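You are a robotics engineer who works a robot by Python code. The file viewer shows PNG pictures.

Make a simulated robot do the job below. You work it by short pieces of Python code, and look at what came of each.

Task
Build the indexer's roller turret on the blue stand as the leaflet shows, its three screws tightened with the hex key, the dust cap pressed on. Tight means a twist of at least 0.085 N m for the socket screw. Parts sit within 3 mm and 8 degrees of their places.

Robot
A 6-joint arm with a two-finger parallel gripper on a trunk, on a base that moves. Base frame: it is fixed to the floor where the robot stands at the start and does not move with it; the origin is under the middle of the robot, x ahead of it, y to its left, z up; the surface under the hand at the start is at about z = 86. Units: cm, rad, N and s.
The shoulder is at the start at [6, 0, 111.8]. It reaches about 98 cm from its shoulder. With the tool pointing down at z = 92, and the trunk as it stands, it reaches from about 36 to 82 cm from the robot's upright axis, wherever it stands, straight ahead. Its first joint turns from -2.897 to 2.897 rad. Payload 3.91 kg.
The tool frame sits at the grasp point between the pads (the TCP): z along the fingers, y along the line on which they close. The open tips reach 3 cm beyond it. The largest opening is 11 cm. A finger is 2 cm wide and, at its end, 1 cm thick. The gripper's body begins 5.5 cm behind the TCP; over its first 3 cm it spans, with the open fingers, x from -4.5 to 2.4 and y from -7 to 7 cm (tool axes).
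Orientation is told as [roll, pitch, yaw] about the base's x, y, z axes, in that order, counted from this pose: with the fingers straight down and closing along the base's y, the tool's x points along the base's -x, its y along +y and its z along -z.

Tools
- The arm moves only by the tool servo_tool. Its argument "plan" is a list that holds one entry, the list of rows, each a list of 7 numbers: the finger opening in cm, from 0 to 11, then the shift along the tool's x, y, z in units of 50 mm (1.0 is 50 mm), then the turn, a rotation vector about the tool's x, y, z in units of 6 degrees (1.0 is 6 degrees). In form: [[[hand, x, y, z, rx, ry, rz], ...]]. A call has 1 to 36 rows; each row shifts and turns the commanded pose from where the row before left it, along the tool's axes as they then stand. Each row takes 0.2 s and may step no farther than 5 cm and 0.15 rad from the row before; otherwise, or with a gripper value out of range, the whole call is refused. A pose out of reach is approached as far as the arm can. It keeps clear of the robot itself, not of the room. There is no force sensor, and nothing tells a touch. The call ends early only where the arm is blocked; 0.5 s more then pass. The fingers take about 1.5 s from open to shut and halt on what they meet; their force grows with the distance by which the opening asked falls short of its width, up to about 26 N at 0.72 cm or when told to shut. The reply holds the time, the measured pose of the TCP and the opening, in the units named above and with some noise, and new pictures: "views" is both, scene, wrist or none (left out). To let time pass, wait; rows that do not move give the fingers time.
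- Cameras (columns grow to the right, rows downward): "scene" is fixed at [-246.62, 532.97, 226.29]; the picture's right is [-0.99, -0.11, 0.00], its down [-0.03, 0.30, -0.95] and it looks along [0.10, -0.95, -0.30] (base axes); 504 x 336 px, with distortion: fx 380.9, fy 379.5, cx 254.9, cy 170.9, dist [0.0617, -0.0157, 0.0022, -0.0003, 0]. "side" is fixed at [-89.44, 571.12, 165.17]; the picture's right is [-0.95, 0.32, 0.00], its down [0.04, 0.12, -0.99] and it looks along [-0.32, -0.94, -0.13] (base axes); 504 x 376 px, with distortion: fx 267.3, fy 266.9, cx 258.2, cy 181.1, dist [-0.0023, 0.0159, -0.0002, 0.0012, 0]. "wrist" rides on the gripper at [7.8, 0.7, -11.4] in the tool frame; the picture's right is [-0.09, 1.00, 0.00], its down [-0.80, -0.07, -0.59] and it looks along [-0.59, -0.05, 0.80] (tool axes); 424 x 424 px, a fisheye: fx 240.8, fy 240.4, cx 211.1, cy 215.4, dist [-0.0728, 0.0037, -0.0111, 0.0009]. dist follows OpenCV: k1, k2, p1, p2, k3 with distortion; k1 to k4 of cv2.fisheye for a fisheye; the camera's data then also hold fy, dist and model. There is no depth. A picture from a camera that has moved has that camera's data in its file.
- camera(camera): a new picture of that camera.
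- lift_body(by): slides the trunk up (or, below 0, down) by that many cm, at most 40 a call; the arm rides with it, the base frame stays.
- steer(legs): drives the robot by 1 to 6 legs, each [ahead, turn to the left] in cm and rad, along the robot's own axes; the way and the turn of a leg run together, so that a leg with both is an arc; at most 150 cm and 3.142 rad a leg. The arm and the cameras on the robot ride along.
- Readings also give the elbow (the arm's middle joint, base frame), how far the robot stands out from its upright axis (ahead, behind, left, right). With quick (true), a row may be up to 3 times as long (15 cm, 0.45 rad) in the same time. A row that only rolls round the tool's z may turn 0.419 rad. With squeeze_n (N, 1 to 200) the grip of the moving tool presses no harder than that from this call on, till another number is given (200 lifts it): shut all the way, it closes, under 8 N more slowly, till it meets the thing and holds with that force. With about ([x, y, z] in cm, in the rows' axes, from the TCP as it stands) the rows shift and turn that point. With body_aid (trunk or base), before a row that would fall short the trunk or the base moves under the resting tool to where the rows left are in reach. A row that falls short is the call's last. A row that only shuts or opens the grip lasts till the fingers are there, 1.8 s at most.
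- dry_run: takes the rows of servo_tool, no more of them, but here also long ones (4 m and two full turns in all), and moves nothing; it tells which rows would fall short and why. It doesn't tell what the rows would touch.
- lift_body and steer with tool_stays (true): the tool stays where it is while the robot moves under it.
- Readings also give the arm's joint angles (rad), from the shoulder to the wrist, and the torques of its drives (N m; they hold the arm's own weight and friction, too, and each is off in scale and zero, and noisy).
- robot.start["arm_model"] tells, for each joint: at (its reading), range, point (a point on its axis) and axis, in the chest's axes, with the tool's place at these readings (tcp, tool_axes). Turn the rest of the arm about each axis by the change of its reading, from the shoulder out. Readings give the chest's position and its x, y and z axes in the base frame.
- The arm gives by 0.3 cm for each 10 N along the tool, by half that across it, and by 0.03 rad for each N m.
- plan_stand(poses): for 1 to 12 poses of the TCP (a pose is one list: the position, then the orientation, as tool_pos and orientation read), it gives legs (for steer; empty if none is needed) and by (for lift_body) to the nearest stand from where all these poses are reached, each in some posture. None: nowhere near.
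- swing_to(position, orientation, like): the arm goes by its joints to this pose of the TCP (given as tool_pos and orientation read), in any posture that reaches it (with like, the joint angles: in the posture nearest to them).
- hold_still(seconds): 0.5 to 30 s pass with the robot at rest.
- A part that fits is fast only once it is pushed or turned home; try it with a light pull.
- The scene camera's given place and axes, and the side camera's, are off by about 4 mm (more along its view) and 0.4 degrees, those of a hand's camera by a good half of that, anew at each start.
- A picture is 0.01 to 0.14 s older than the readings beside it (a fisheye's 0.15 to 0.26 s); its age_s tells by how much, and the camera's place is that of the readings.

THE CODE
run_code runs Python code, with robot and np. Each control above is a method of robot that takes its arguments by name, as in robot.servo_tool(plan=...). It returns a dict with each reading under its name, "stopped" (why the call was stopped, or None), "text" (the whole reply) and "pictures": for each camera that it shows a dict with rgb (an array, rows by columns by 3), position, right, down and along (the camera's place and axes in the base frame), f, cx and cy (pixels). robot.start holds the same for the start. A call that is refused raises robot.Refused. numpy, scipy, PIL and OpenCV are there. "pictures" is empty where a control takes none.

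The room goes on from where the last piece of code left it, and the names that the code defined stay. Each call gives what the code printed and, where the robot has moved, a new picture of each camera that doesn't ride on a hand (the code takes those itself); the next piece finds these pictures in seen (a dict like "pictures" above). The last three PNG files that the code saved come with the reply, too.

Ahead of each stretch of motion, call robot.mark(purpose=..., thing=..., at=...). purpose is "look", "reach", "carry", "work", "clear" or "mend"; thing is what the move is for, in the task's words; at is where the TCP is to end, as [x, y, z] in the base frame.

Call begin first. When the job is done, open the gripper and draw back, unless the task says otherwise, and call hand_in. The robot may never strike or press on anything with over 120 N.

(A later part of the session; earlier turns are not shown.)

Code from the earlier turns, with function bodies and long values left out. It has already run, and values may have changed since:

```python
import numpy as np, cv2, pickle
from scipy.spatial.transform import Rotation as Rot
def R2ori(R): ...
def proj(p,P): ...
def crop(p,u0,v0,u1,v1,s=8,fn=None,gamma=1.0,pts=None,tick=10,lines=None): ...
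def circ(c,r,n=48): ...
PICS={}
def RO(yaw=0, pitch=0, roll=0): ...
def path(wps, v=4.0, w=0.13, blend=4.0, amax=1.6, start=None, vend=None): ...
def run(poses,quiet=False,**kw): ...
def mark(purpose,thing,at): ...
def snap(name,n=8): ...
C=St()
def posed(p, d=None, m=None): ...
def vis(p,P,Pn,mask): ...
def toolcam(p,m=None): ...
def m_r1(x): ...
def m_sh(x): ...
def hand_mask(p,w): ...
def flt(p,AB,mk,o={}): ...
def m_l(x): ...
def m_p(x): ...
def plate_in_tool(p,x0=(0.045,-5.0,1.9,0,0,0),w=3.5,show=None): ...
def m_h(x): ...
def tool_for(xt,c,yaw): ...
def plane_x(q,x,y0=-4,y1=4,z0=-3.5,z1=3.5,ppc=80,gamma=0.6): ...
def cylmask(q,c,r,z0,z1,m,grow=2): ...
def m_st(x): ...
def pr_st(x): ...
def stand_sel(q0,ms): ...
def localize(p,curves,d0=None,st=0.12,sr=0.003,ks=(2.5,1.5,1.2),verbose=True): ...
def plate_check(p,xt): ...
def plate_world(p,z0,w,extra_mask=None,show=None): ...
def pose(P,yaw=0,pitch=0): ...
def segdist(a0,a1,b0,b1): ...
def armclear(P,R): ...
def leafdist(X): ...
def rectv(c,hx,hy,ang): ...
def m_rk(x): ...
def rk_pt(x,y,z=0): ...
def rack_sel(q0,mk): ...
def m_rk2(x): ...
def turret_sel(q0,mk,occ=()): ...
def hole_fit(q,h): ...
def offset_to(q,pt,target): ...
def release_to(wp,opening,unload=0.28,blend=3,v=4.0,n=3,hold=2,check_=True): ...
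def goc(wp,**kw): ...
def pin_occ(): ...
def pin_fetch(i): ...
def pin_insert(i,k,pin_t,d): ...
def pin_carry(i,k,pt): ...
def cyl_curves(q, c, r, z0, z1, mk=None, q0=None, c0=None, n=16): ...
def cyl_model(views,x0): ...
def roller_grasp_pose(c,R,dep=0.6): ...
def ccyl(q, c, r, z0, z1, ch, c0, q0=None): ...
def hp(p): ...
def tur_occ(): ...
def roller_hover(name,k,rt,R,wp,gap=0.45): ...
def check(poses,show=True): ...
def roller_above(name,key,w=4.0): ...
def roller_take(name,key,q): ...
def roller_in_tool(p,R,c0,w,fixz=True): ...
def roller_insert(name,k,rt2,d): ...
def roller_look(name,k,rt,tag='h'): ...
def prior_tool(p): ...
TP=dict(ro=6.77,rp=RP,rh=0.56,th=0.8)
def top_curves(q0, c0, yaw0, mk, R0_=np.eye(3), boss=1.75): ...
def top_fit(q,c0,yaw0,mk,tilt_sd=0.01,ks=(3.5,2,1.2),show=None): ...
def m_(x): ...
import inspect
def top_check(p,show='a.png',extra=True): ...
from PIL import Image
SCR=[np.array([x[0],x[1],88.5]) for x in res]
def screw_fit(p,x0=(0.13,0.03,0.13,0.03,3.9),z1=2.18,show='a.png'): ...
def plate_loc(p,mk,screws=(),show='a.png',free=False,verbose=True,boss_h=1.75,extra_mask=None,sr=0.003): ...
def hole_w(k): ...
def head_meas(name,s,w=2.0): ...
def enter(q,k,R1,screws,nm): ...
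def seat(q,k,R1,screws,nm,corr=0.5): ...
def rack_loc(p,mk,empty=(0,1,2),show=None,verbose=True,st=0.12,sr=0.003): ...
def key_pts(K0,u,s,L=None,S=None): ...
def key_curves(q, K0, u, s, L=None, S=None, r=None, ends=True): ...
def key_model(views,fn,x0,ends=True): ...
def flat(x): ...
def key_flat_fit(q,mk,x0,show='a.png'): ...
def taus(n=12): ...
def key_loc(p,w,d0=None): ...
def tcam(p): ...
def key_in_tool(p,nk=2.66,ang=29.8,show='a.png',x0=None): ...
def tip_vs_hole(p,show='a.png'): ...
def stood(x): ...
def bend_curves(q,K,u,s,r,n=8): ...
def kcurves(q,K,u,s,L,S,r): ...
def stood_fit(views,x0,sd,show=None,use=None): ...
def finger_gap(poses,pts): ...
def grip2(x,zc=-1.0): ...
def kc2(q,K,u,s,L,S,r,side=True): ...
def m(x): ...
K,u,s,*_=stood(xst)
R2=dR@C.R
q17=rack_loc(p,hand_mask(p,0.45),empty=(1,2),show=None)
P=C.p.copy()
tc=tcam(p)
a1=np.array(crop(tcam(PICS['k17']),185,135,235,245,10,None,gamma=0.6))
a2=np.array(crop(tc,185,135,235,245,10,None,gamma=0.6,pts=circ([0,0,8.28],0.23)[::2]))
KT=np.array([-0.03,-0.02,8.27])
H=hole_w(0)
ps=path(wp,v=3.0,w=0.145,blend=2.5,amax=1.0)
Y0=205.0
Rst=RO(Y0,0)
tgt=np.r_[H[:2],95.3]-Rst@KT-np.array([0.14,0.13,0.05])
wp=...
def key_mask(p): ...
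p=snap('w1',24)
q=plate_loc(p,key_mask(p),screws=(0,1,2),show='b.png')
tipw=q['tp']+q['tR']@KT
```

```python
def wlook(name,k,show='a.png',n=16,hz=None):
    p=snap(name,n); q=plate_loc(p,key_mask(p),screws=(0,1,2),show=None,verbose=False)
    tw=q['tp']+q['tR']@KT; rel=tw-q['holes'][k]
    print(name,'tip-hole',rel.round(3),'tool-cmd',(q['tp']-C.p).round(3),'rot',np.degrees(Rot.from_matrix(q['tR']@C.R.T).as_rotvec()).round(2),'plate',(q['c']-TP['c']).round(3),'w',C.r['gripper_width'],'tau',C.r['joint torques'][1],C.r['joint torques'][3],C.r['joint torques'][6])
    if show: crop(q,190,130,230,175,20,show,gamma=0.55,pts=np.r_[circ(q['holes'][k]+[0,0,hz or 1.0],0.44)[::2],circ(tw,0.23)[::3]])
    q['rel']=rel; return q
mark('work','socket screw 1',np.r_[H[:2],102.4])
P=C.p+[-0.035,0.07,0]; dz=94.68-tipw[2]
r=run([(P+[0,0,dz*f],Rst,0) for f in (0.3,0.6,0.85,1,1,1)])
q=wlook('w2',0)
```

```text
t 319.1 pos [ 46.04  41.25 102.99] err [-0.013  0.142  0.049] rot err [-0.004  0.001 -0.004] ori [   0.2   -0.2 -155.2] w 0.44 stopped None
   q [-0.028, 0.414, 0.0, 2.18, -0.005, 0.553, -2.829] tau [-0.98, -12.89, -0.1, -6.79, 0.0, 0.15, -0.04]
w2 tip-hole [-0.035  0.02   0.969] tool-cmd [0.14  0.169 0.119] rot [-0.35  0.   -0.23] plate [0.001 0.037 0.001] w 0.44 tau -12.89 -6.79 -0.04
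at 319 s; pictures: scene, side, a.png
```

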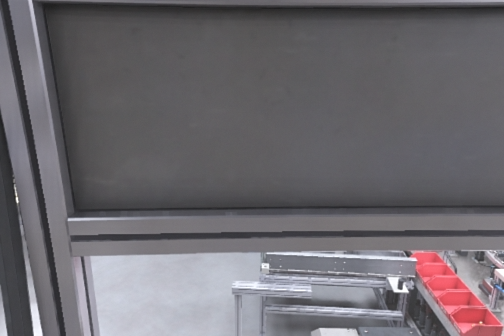

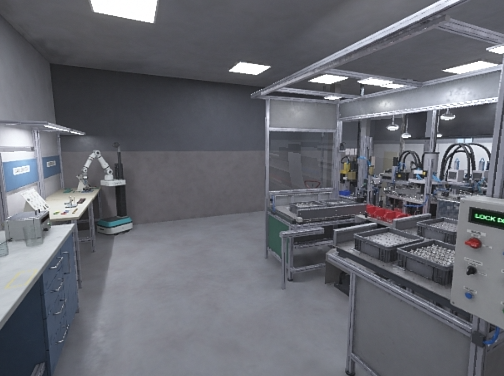

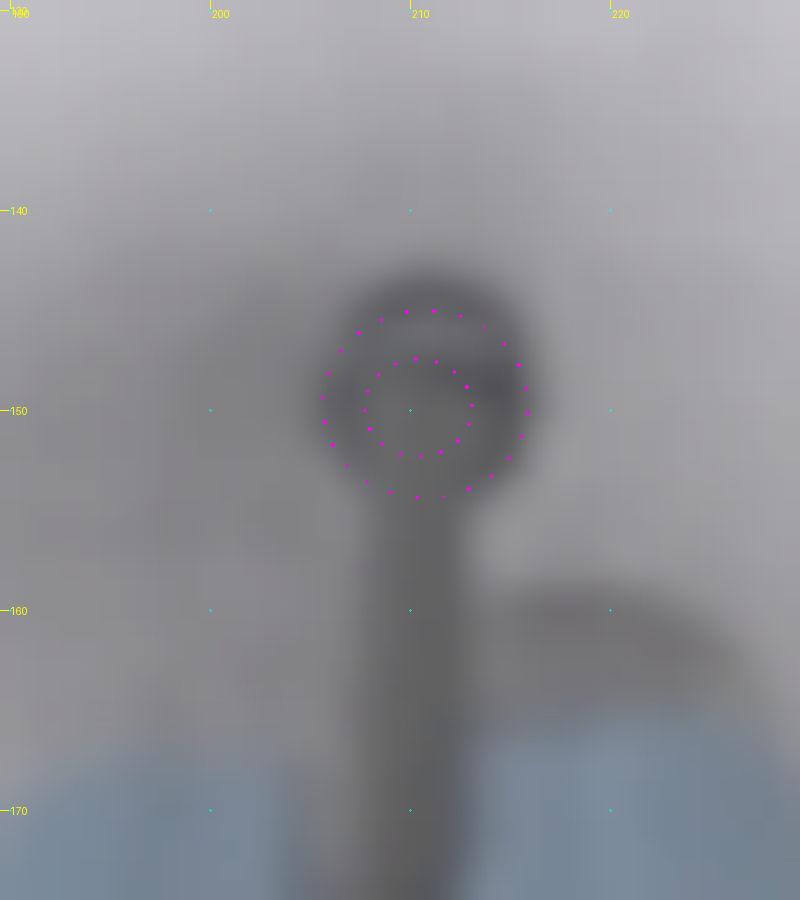

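```python
YAW=205.0
def roll_to(y1,step=20.0,P=None,hold=2,ease=True):
    global YAW
    n=int(np.ceil(abs(y1-YAW)/step-1e-6)); 
    if ease and n>=4 and step>12:
        w=np.r_[0.5,np.ones(n-1),0.5]; f=np.cumsum(w)/w.sum()
    else: f=np.arange(1,n+1)/n
    P=C.p.copy() if P is None else P
    ps=[(P,RO(YAW+(y1-YAW)*t,0),0) for t in f]; YAW=y1
    return ps+[ps[-1]]*hold
P=C.p+[0.025,-0.02,-0.03]
r=run(roll_to(135,8,P=P))
q=wlook('w3',0)
```

```text
t 321.5 pos [ 46.09  41.29 102.96] err [0.012 0.202 0.049] rot err [-0.005  0.002 -0.001] ori [  0.3   0.1 134.9] w 0.44 stopped None
   q [-0.028, 0.415, 0.0, 2.176, -0.005, 0.553, -1.609] tau [-0.78, -12.85, 0.73, -7.45, 0.01, 0.11, -0.05]
w3 tip-hole [0.058 0.047 0.92 ] tool-cmd [0.347 0.105 0.104] rot [-0.11  0.39  0.31] plate [ 0.107 -0.001  0.005] w 0.44 tau -12.85 -7.45 -0.05
at 321 s; pictures: scene, side, a.png
```

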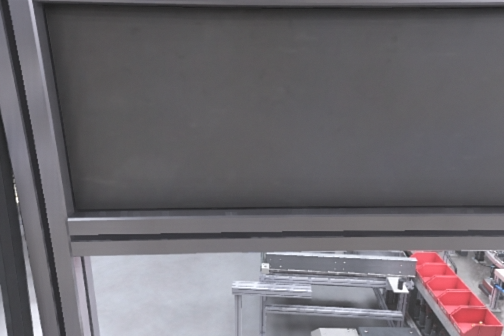

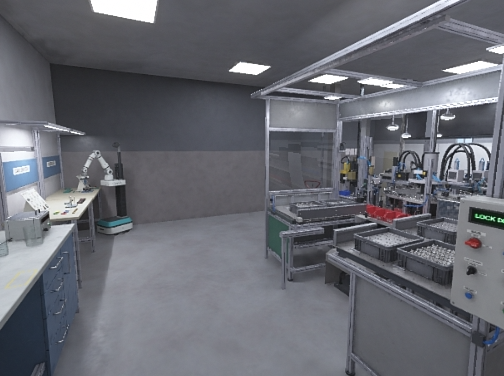

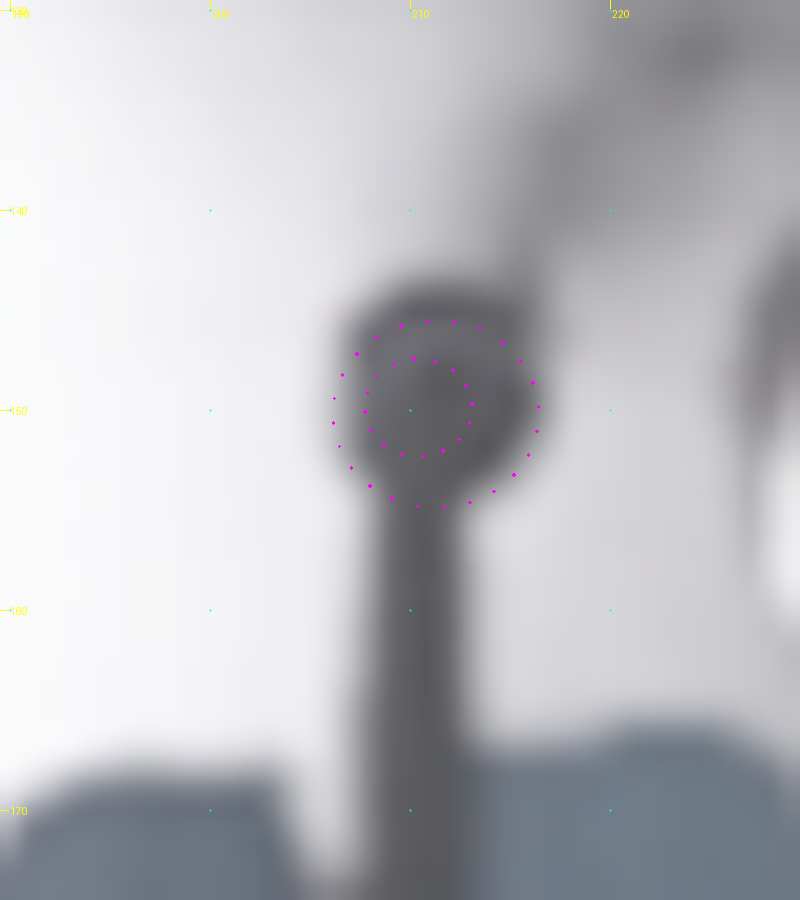

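```python
ECC=np.array([-0.045,-0.04,0])
def roll_about(y1,step=7.0,shift=(0,0,0),hold=2,nshift=2):
    global YAW
    n=int(np.ceil(abs(y1-YAW)/step-1e-6)); T=C.p+C.R@ECC; ps=[]
    for i in range(1,n+1):
        R=RO(YAW+(y1-YAW)*i/n,0); ps.append((T+np.array(shift)*min(1,i/nshift)-R@ECC,R,0))
    YAW=y1
    return ps+[ps[-1]]*hold
r=run(roll_about(65,7,shift=(-0.06,-0.055,-0.02)))
q=wlook('w4',0)
```

```text
t 323.9 pos [ 45.96  41.29 102.85] err [ 0.001  0.22  -0.041] rot err [-0.004  0.003  0.008] ori [ 0.1  0.3 65.4] w 0.44 stopped None
   q [-0.028, 0.414, 0.0, 2.182, -0.002, 0.552, -0.4] tau [-1.11, -12.42, 0.25, -6.23, 0.07, 0.12, -0.07]
w4 tip-hole [-0.062 -0.021  0.951] tool-cmd [0.083 0.128 0.152] rot [-0.32 -0.37  0.39] plate [-0.002  0.014  0.003] w 0.44 tau -12.42 -6.23 -0.07
at 324 s; pictures: scene, side, a.png
```

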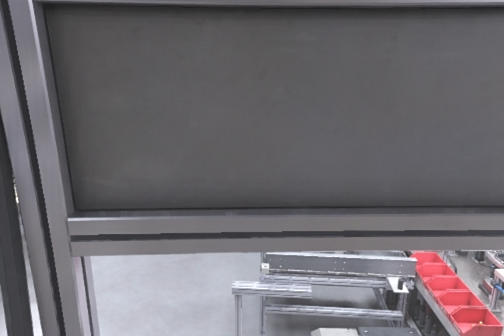

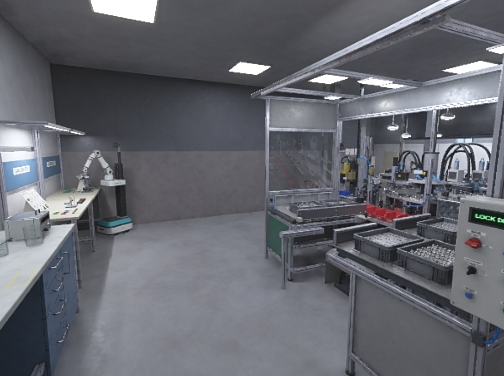

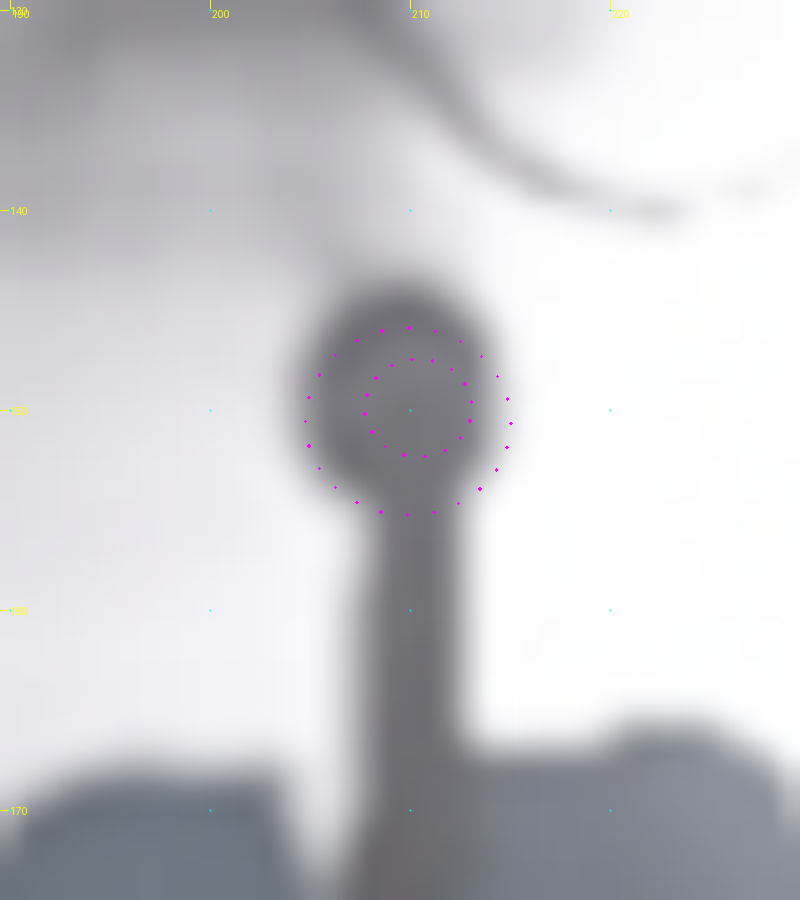

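```python
ECC=np.array([-0.025,-0.035,0])
r=run(roll_about(-5,7,shift=(0.06,0.005,0.04)))
q=wlook('w5',0)
```

```text
t 326.4 pos [ 45.98  41.32 102.86] err [-0.06   0.201 -0.071] rot err [-0.003  0.002  0.   ] ori [-0.2  0.1 -5. ] w 0.44 stopped None
   q [-0.028, 0.414, 0.0, 2.182, 0.0, 0.55, 0.827] tau [-0.89, -12.21, 0.28, -6.97, 0.13, 0.17, -0.08]
w5 tip-hole [-0.046  0.015  0.982] tool-cmd [0.043 0.096 0.139] rot [-0.   -0.22  0.15] plate [-0.004  0.004 -0.002] w 0.44 tau -12.21 -6.97 -0.08
at 326 s; pictures: scene, side, a.png
```

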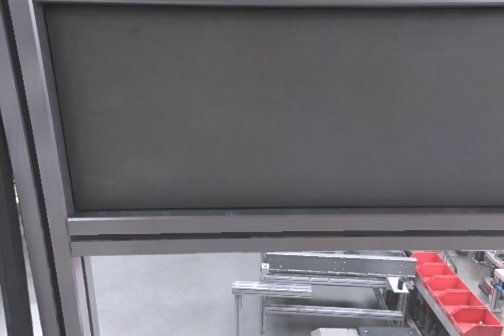

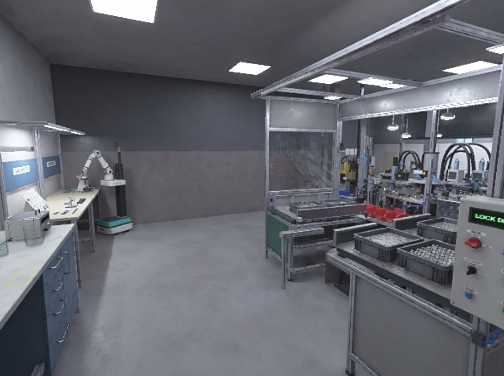

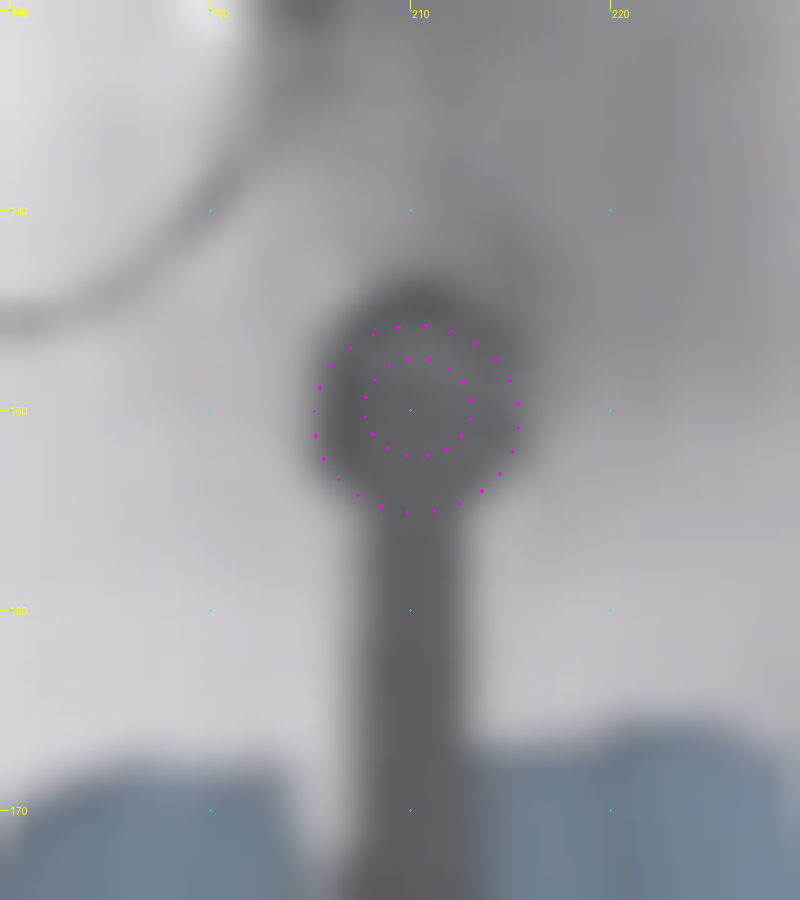

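```python
from scipy.ndimage import map_coordinates
def patch(q,c,half=0.7,n=140):
    g=np.linspace(-half,half,n); X,Y=np.meshgrid(g,-g); pts=np.c_[c[0]+X.ravel(),c[1]+Y.ravel(),np.full(X.size,c[2])]
    uv=proj(q,pts); im=q['rgb'].astype(float).mean(2)
    return map_coordinates(im,[uv[:,1],uv[:,0]],order=3).reshape(n,n)
rows=[]
for k,s_ in enumerate(SCR):
    L_=[]
    for nm,p_ in PICS.items():
        if not nm.startswith(('pin','rk1','sc1','sc2a')) or nm[-1] in 'def' or nm=='pin0c': continue
        if (k==0 and nm in('sc1b','sc1c','sc2a')): continue
        q_=posed(p_); v=q_['position']-s_; ang=np.degrees(np.arctan2(np.hypot(v[0],v[1]),v[2]))
        if ang<30 and vis(q_,s_[None],None,hand_mask(p_,2.8)).all(): L_.append((ang,nm,np.linalg.norm(v)))
    L_.sort(); print(k,[(nm,round(a_),round(d_)) for a_,nm,d_ in L_])
    row=[]
    for a_,nm,d_ in L_[:6]:
        p_=PICS[nm]; q_=localize(p_,rack_sel(posed(p_),hand_mask(p_,2.8)),verbose=False); im=patch(q_,s_,n=210)
        c_=im[60:150,60:150]; im=np.clip((im-c_.min())/(np.percentile(c_,97)-c_.min())*230,0,255); row.append(im)
    while len(row)<6: row.append(np.zeros((210,210)))
    rows.append(np.hstack(row))
Image.fromarray(np.vstack(rows).astype(np.uint8)).save('a.png')
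```

```text
0 [('pin0b', 13, 14), ('pin0a', 13, 14), ('rk1', 14, 24), ('pin1a', 19, 15), ('pin1b', 19, 15), ('sc1a', 25, 17)]
1 [('rk1', 12, 24), ('pin1a', 12, 14), ('pin1b', 12, 14), ('pin2b', 19, 15), ('pin2a', 19, 15), ('pin0a', 21, 15), ('pin0b', 21, 15), ('sc1c', 23, 18), ('sc2a', 25, 17), ('sc1a', 25, 17), ('sc1b', 27, 15)]
2 [('pin2b', 12, 14), ('pin2a', 12, 14), ('rk1', 16, 25), ('pin3b', 19, 15), ('pin3a', 19, 15), ('pin1a', 20, 15), ('pin1b', 20, 15), ('sc2a', 29, 17), ('sc1c', 29, 18)]
at 326 s; pictures: a.png
```

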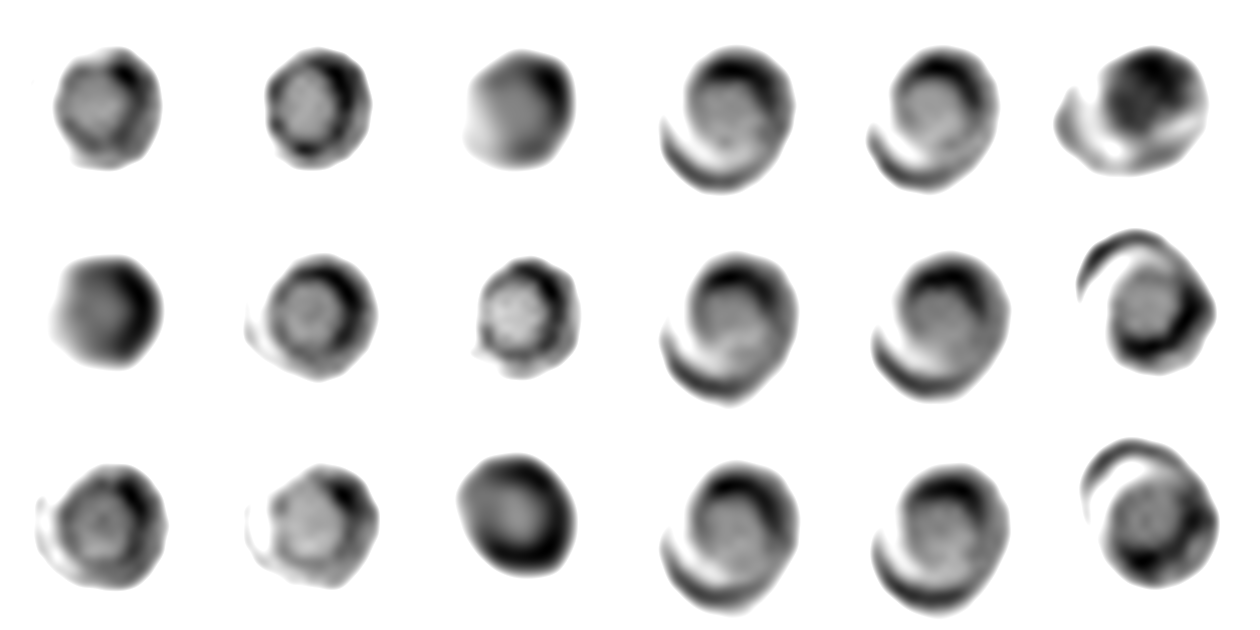

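```python
P=C.p+[0.04,-0.01,0]
r=run([(P+[0,0,z],C.R,0) for z in (-0.02,-0.1,-0.15,-0.15,-0.15)])
q=wlook('w6',0)
```

```text
t 327.5 pos [ 46.    41.29 102.82] err [-0.08   0.181  0.039] rot err [-0.004  0.001  0.001] ori [-0.2  0.1 -4.9] w 0.44 stopped None
   q [-0.028, 0.415, 0.0, 2.182, -0.003, 0.548, 0.829] tau [-1.37, -12.4, 0.6, -6.54, 0.15, 0.18, -0.01]
w6 tip-hole [-0.006 -0.019  0.92 ] tool-cmd [0.045 0.065 0.229] rot [ 0.01 -0.21  0.08] plate [-0.005 -0.     0.   ] w 0.44 tau -12.4 -6.54 -0.01
at 328 s; pictures: scene, side, a.png
```

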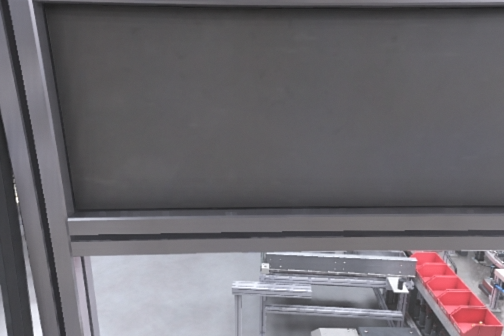

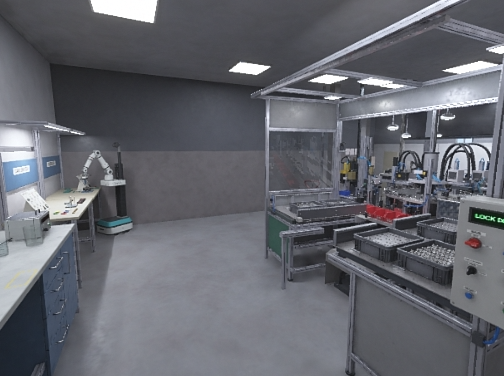

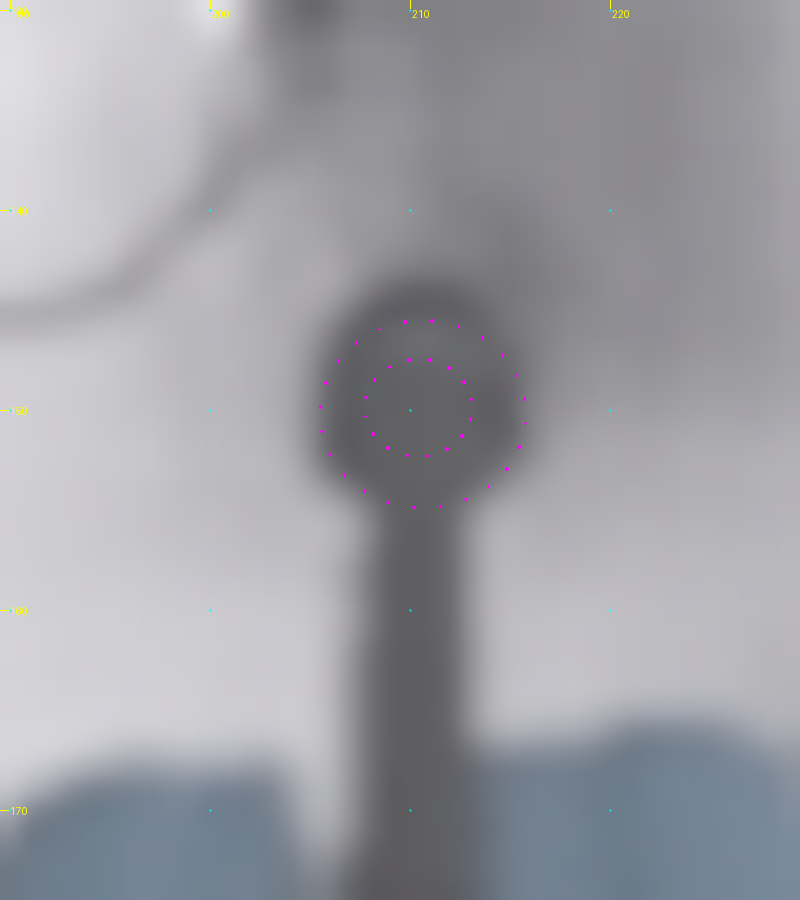

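```python
r=run(roll_about(-32,3.0))
q=wlook('w7',0)
```

```text
t 330.0 pos [ 46.    41.31 102.81] err [-0.099  0.195  0.029] rot err [-0.004  0.     0.003] ori [ -0.2  -0.1 -31.9] w 0.44 stopped None
   q [-0.028, 0.415, 0.0, 2.18, -0.005, 0.548, 1.3] tau [-1.17, -12.04, 0.68, -6.33, -0.01, 0.12, -0.05]
w7 tip-hole [-0.004 -0.002  0.936] tool-cmd [0.063 0.048 0.239] rot [ 0.26 -0.13 -0.02] plate [ 0.005 -0.002 -0.005] w 0.44 tau -12.04 -6.33 -0.05
at 330 s; pictures: scene, side, a.png
```

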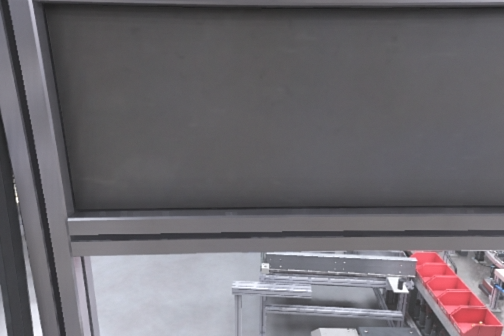

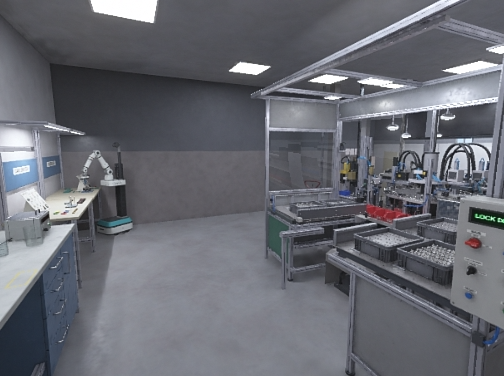

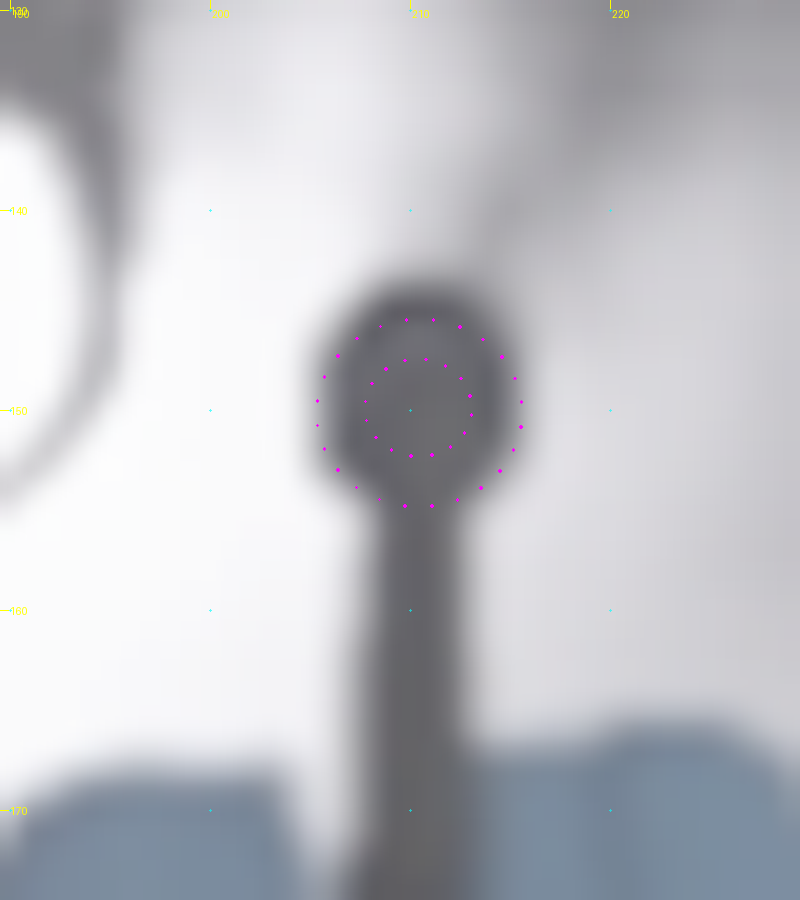

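```python
r=run(roll_about(-80,4.0))
q=wlook('w8',0)
```

```text
t 332.9 pos [ 45.99  41.33 102.81] err [-0.142  0.227  0.029] rot err [-0.004 -0.002  0.006] ori [  0.1  -0.2 -79.6] w 0.44 stopped None
   q [-0.03, 0.415, 0.0, 2.182, -0.009, 0.546, 2.142] tau [-0.83, -13.45, 0.47, -6.73, 0.11, -0.07, -0.03]
w8 tip-hole [ 0.008 -0.012  0.815] tool-cmd [0.088 0.156 0.245] rot [-0.44 -0.23  0.17] plate [0.039 0.    0.122] w 0.44 tau -13.45 -6.73 -0.03
at 333 s; pictures: scene, side, a.png
```

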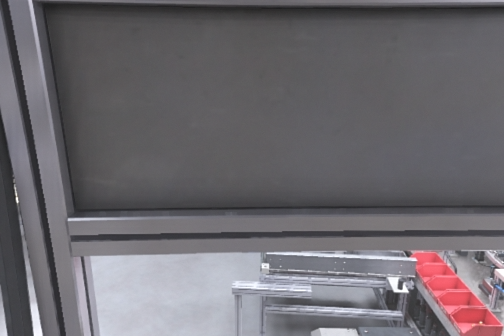

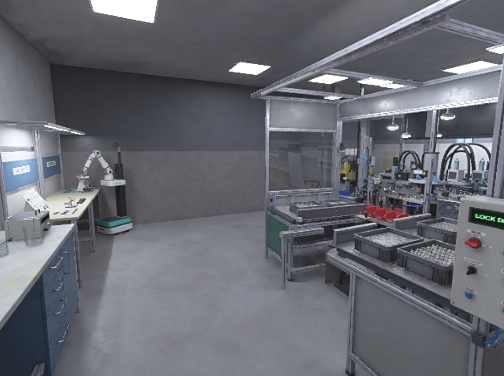

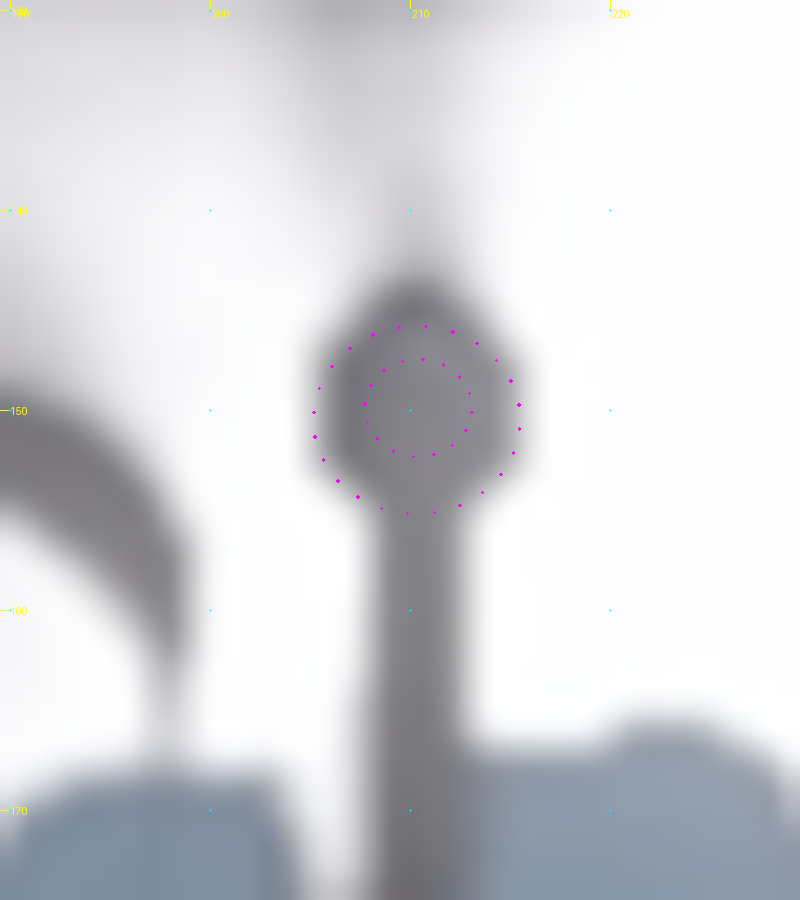

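```python
def tap(y1,up=0.42,down=None,shift=(0,0),hold=2):
    global YAW
    T=C.p+C.R@ECC; y0=YAW; down=up if down is None else down; sh=np.r_[shift,0]
    n=max(2,int(np.ceil(abs(y1-y0)/8.0)))
    seq=[(0.6*up,0,0),(up,0,0)]+[(up,(i+1)/n,(i+1)/n) for i in range(n)]+[(up-down*f,1,1) for f in (0.3,0.6,0.85,1)]
    ps=[]
    for z,f,g in seq:
        R=RO(y0+(y1-y0)*f,0); ps.append((T+[0,0,z]+sh*g-R@ECC,R,0))
    YAW=y1
    return ps+[ps[-1]]*hold
r=run(tap(-62))
q=wlook('w9',0); print(posed(PICS['w9'])['tp']-C.p)
```

```text
t 335.2 pos [ 45.98  41.29 102.81] err [-0.141  0.179  0.029] rot err [ 0.002 -0.004 -0.004] ori [  0.2   0.  -62.2] w 0.44 stopped None
   q [-0.03, 0.414, 0.0, 2.185, -0.005, 0.541, 1.831] tau [-1.19, -12.57, 0.53, -6.81, 0.09, 0.1, -0.08]
w9 tip-hole [-0.    -0.012  0.915] tool-cmd [0.01  0.078 0.227] rot [ 0.13 -0.45 -0.21] plate [-0.001  0.012  0.004] w 0.44 tau -12.57 -6.81 -0.08
[0.06  0.105 0.1  ]
at 335 s; pictures: scene, side, a.png
```

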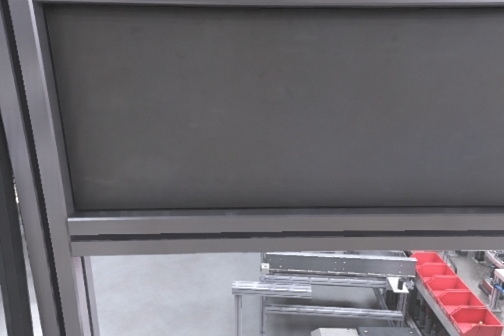

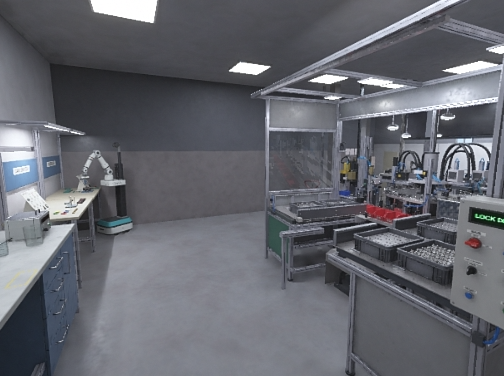

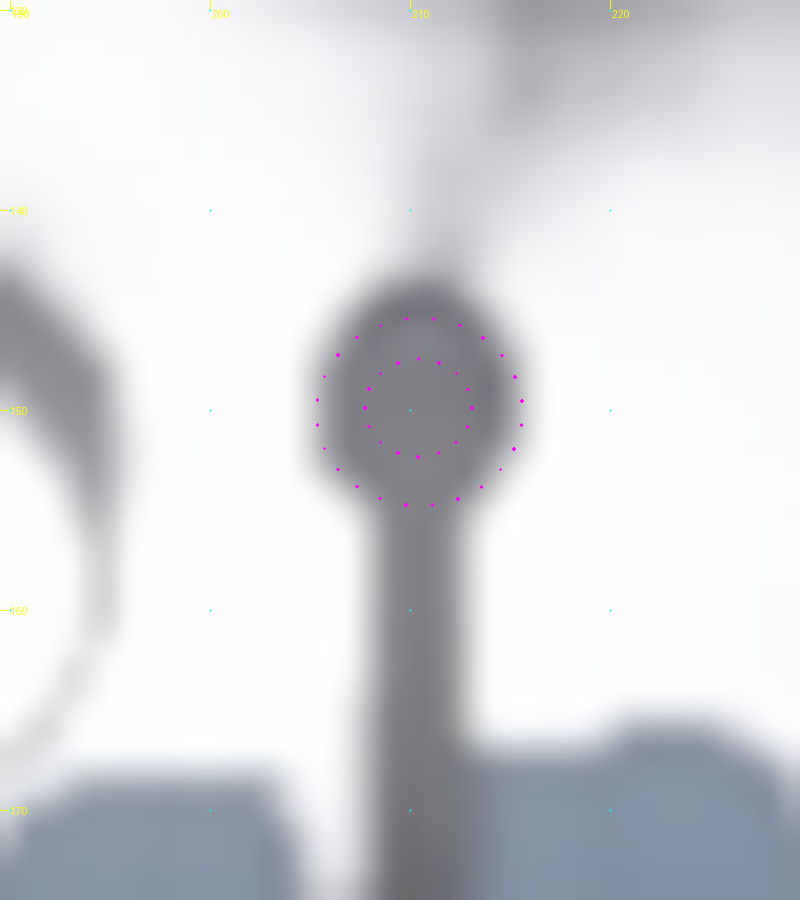

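```python
p=snap('w9b',48)
WQ={nm:plate_loc(PICS[nm],key_mask(PICS[nm]),screws=(0,1,2),show=None,verbose=False) for nm in ['w1','w2','w3','w4','w5','w6','w7','w8','w9b']}
rows=[]
for k in (0,1,2):
    row=[]
    for nm,q_ in WQ.items():
        h=q_['holes'][k]; uv=proj(q_,(h+[0,0,0.6])[None])[0]; u,v=int(round(uv[0])),int(round(uv[1]))
        im=np.clip(q_['rgb'][v-11:v+11,u-10:u+10].astype(float)/255,0,1)**0.6*255
        im=cv2.resize(im.astype(np.uint8),None,fx=8,fy=8,interpolation=cv2.INTER_CUBIC)
        for z,r_,col in ((1.0,0.43,(255,0,255)),(0.5,0.43,(0,255,255)),(0,0.27,(255,255,0))):
            for a_ in proj(q_,circ(h+[0,0,z],r_)[::4]): cv2.circle(im,(int((a_[0]-u+10+.5)*8),int((a_[1]-v+11+.5)*8)),1,col,-1)
        row.append(im)
    rows.append(np.hstack(row))
Image.fromarray(np.vstack(rows)).save('a.png')
q_=posed(PICS['roller 1h']); crop(q_,120,40,320,240,5,'b.png',gamma=0.8,pts=np.concatenate([circ(np.r_[hole_w(k)[:2],92.95],0.3) for k in range(3)]))
```

```text
at 335 s; pictures: a.png, b.png
```

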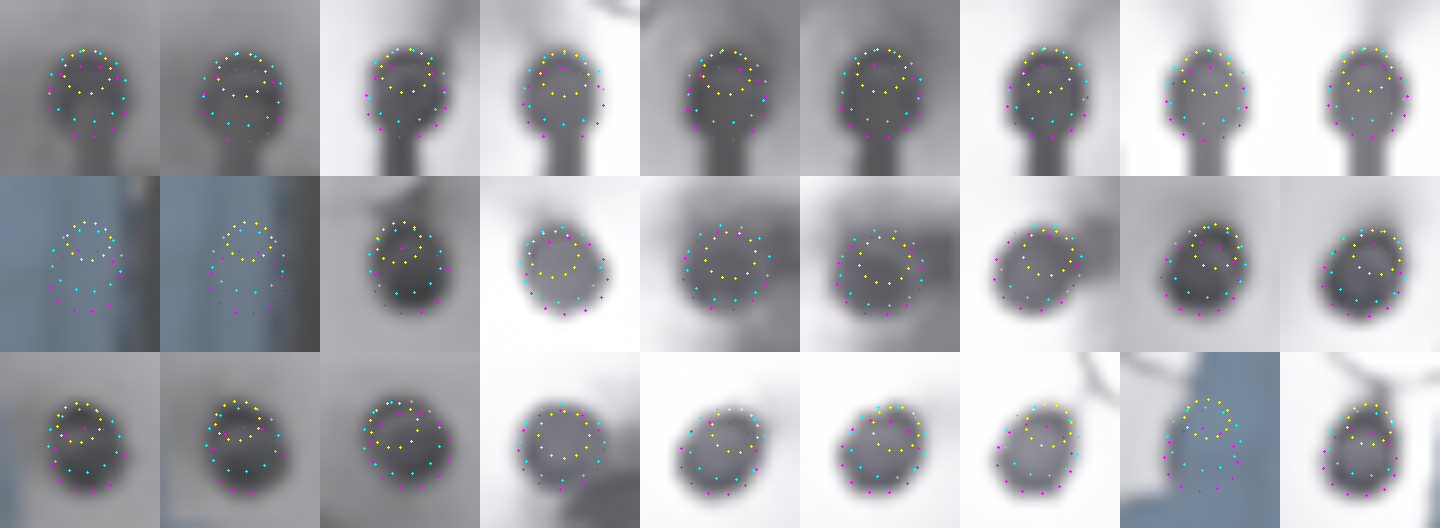

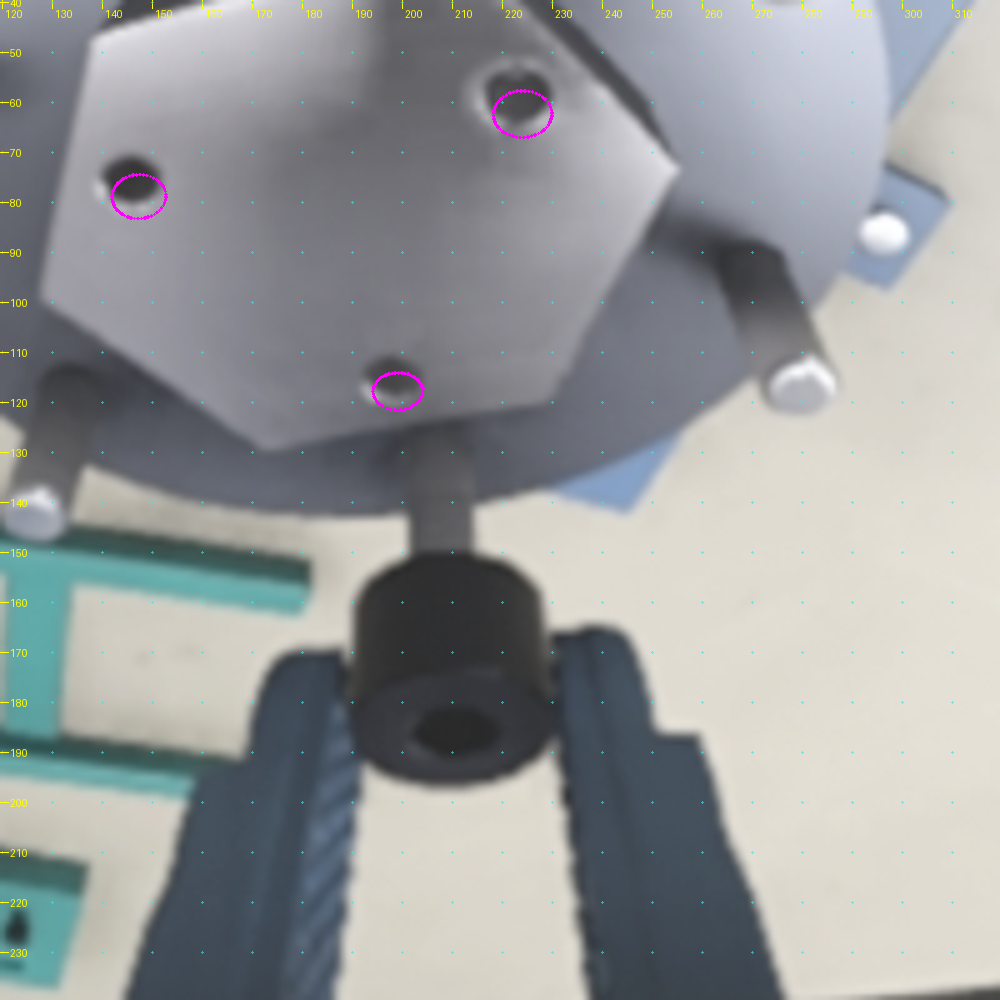

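```python
r=run(roll_about(-122,5.0,shift=(0,0.01,-0.2),nshift=3))
q=wlook('w10',0); print(posed(PICS['w10'])['tp']-C.p)
```

```text
t 338.1 pos [ 46.04  41.21 102.83] err [-0.105  0.125  0.249] rot err [-0.006 -0.006  0.004] ori [   0.5   -0.1 -121.8] w 0.44 stopped None
   q [-0.033, 0.415, 0.0, 2.183, -0.016, 0.543, 2.882] tau [-1.41, -11.75, 0.64, -5.15, 0.23, 0.4, -0.05]
w10 tip-hole [ 0.008 -0.002  0.863] tool-cmd [0.119 0.175 0.376] rot [-0.3  -0.25  0.42] plate [0.072 0.023 0.004] w 0.44 tau -11.75 -5.15 -0.05
[0.038 0.104 0.184]
at 338 s; pictures: scene, side, a.png
```

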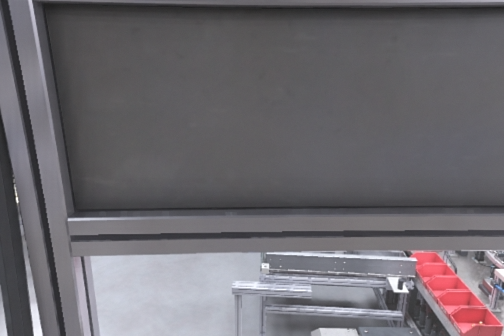

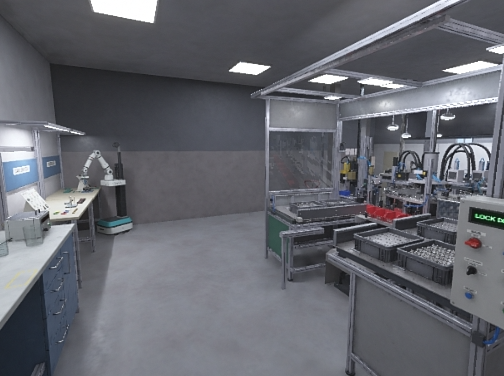

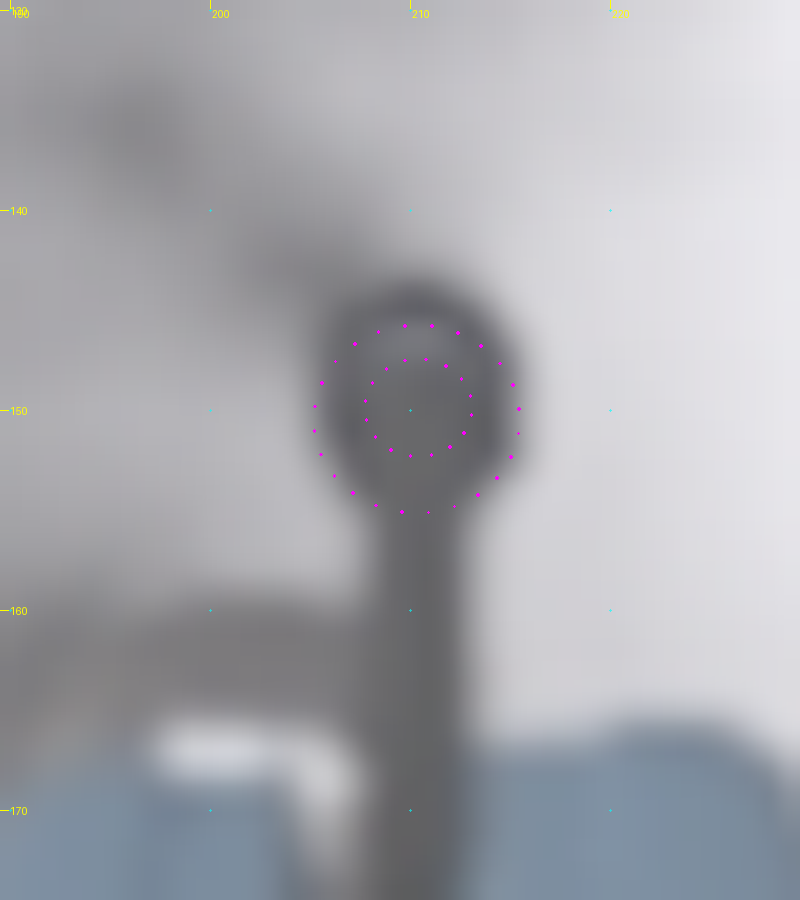

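```python
T=C.p+C.R@ECC
Pb=T-RO(205,0)@ECC; Pb[2]=103.45
ps=[(np.r_[(C.p[:2]+Pb[:2])/2,C.p[2]+0.45],C.R,0),(Pb,C.R,0)]+roll_to(205,23.5,P=Pb,hold=3)
r=run(ps)
q=wlook('w11',0,n=32)
qa=WQ['w1']
def headpatch(q,k,z=0.6):
    return patch(q,q['holes'][k]+[0,0,z],half=1.0,n=300)
ims=[np.clip((headpatch(q_,0)-10)*2.6,0,255) for q_ in (qa,q)]
Image.fromarray(np.hstack(ims+[np.clip(128+2*(ims[1]-ims[0]),0,255)]).astype(np.uint8)).save('b.png')
```

```text
t 342.2 pos [ 46.    41.22 103.43] err [-0.139  0.159 -0.02 ] rot err [-0.001  0.     0.002] ori [   0.1   -0.1 -154.9] w 0.44 stopped None
   q [-0.028, 0.403, 0.0, 2.18, 0.0, 0.56, -2.84] tau [-0.72, -13.09, 0.47, -7.02, 0.07, 0.2, 0.08]
w11 tip-hole [-0.098  0.039  1.457] tool-cmd [-0.018  0.194  0.097] rot [-0.13 -0.09  0.07] plate [ 0.004  0.028 -0.   ] w 0.44 tau -13.09 -7.02 0.08
at 342 s; pictures: scene, side, a.png, b.png
```

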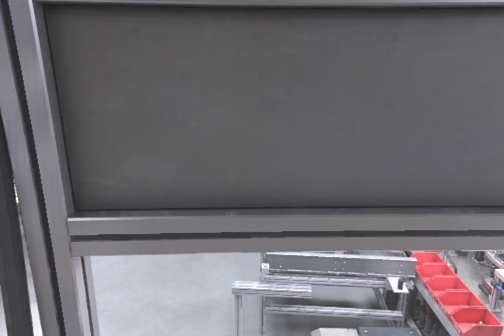

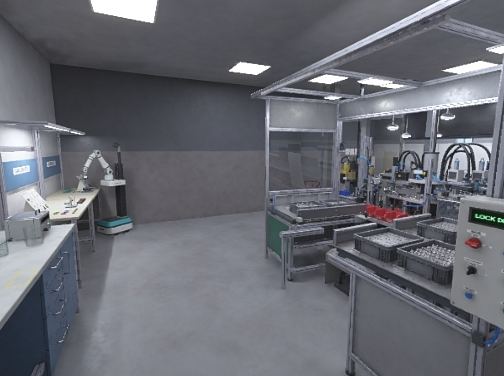

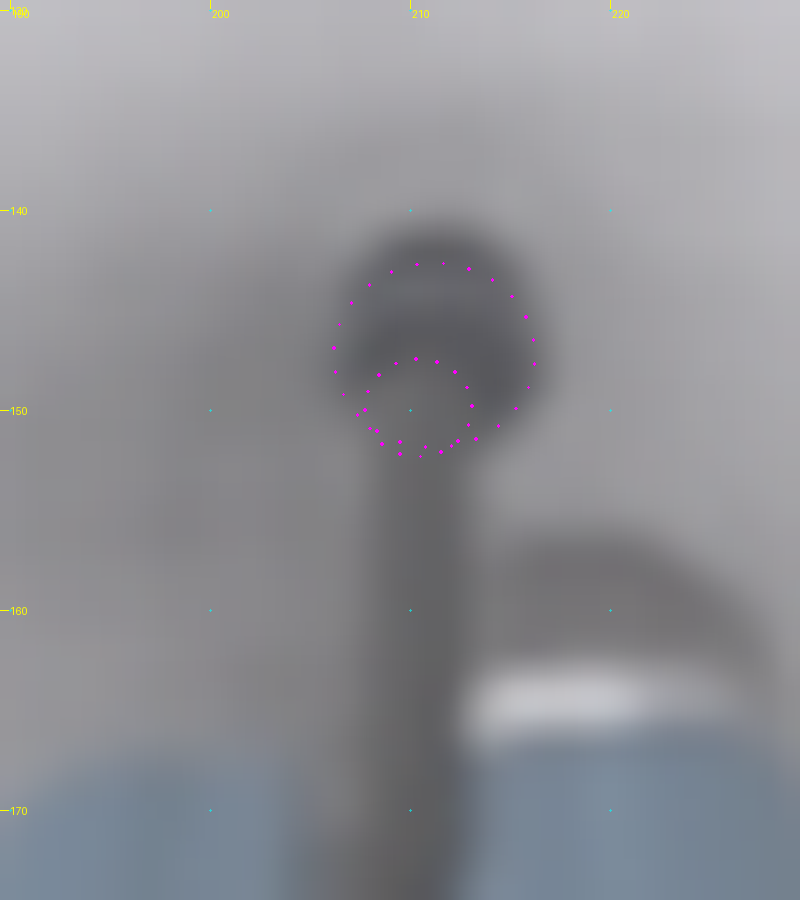

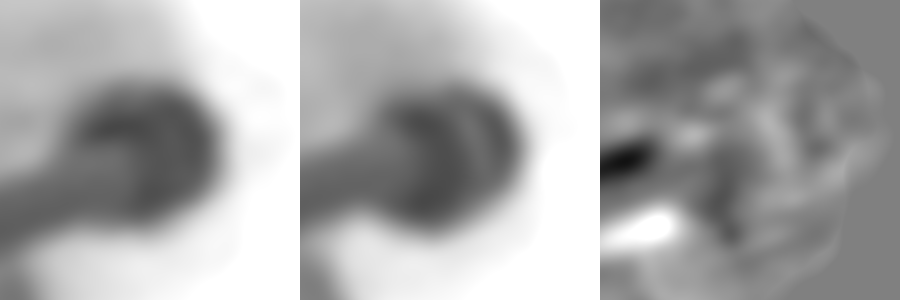

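```python
P=C.p+[0.09,-0.04,0]; dz=102.90-P[2]
r=run([(P+[0,0,dz*f],C.R,0) for f in (0.25,0.55,0.85,1,1,1)])
q=wlook('w12',0,n=32); print(C.p)
```

```text
t 343.5 pos [ 46.15  41.34 103.  ] err [-0.079  0.319  0.1  ] rot err [-0.001  0.     0.001] ori [   0.1   -0.1 -154.9] w 0.44 stopped None
   q [-0.024, 0.414, 0.0, 2.18, 0.0, 0.548, -2.841] tau [-0.78, -13.61, 0.31, -6.89, 0.03, 0.19, -0.1]
w12 tip-hole [ 0.073 -0.06   0.899] tool-cmd [0.08  0.141 0.09 ] rot [-0.16  0.07  0.02] plate [-0.     0.029  0.001] w 0.44 tau -13.61 -6.89 -0.1
[ 46.229  41.021 102.9  ]
at 344 s; pictures: scene, side, a.png
```

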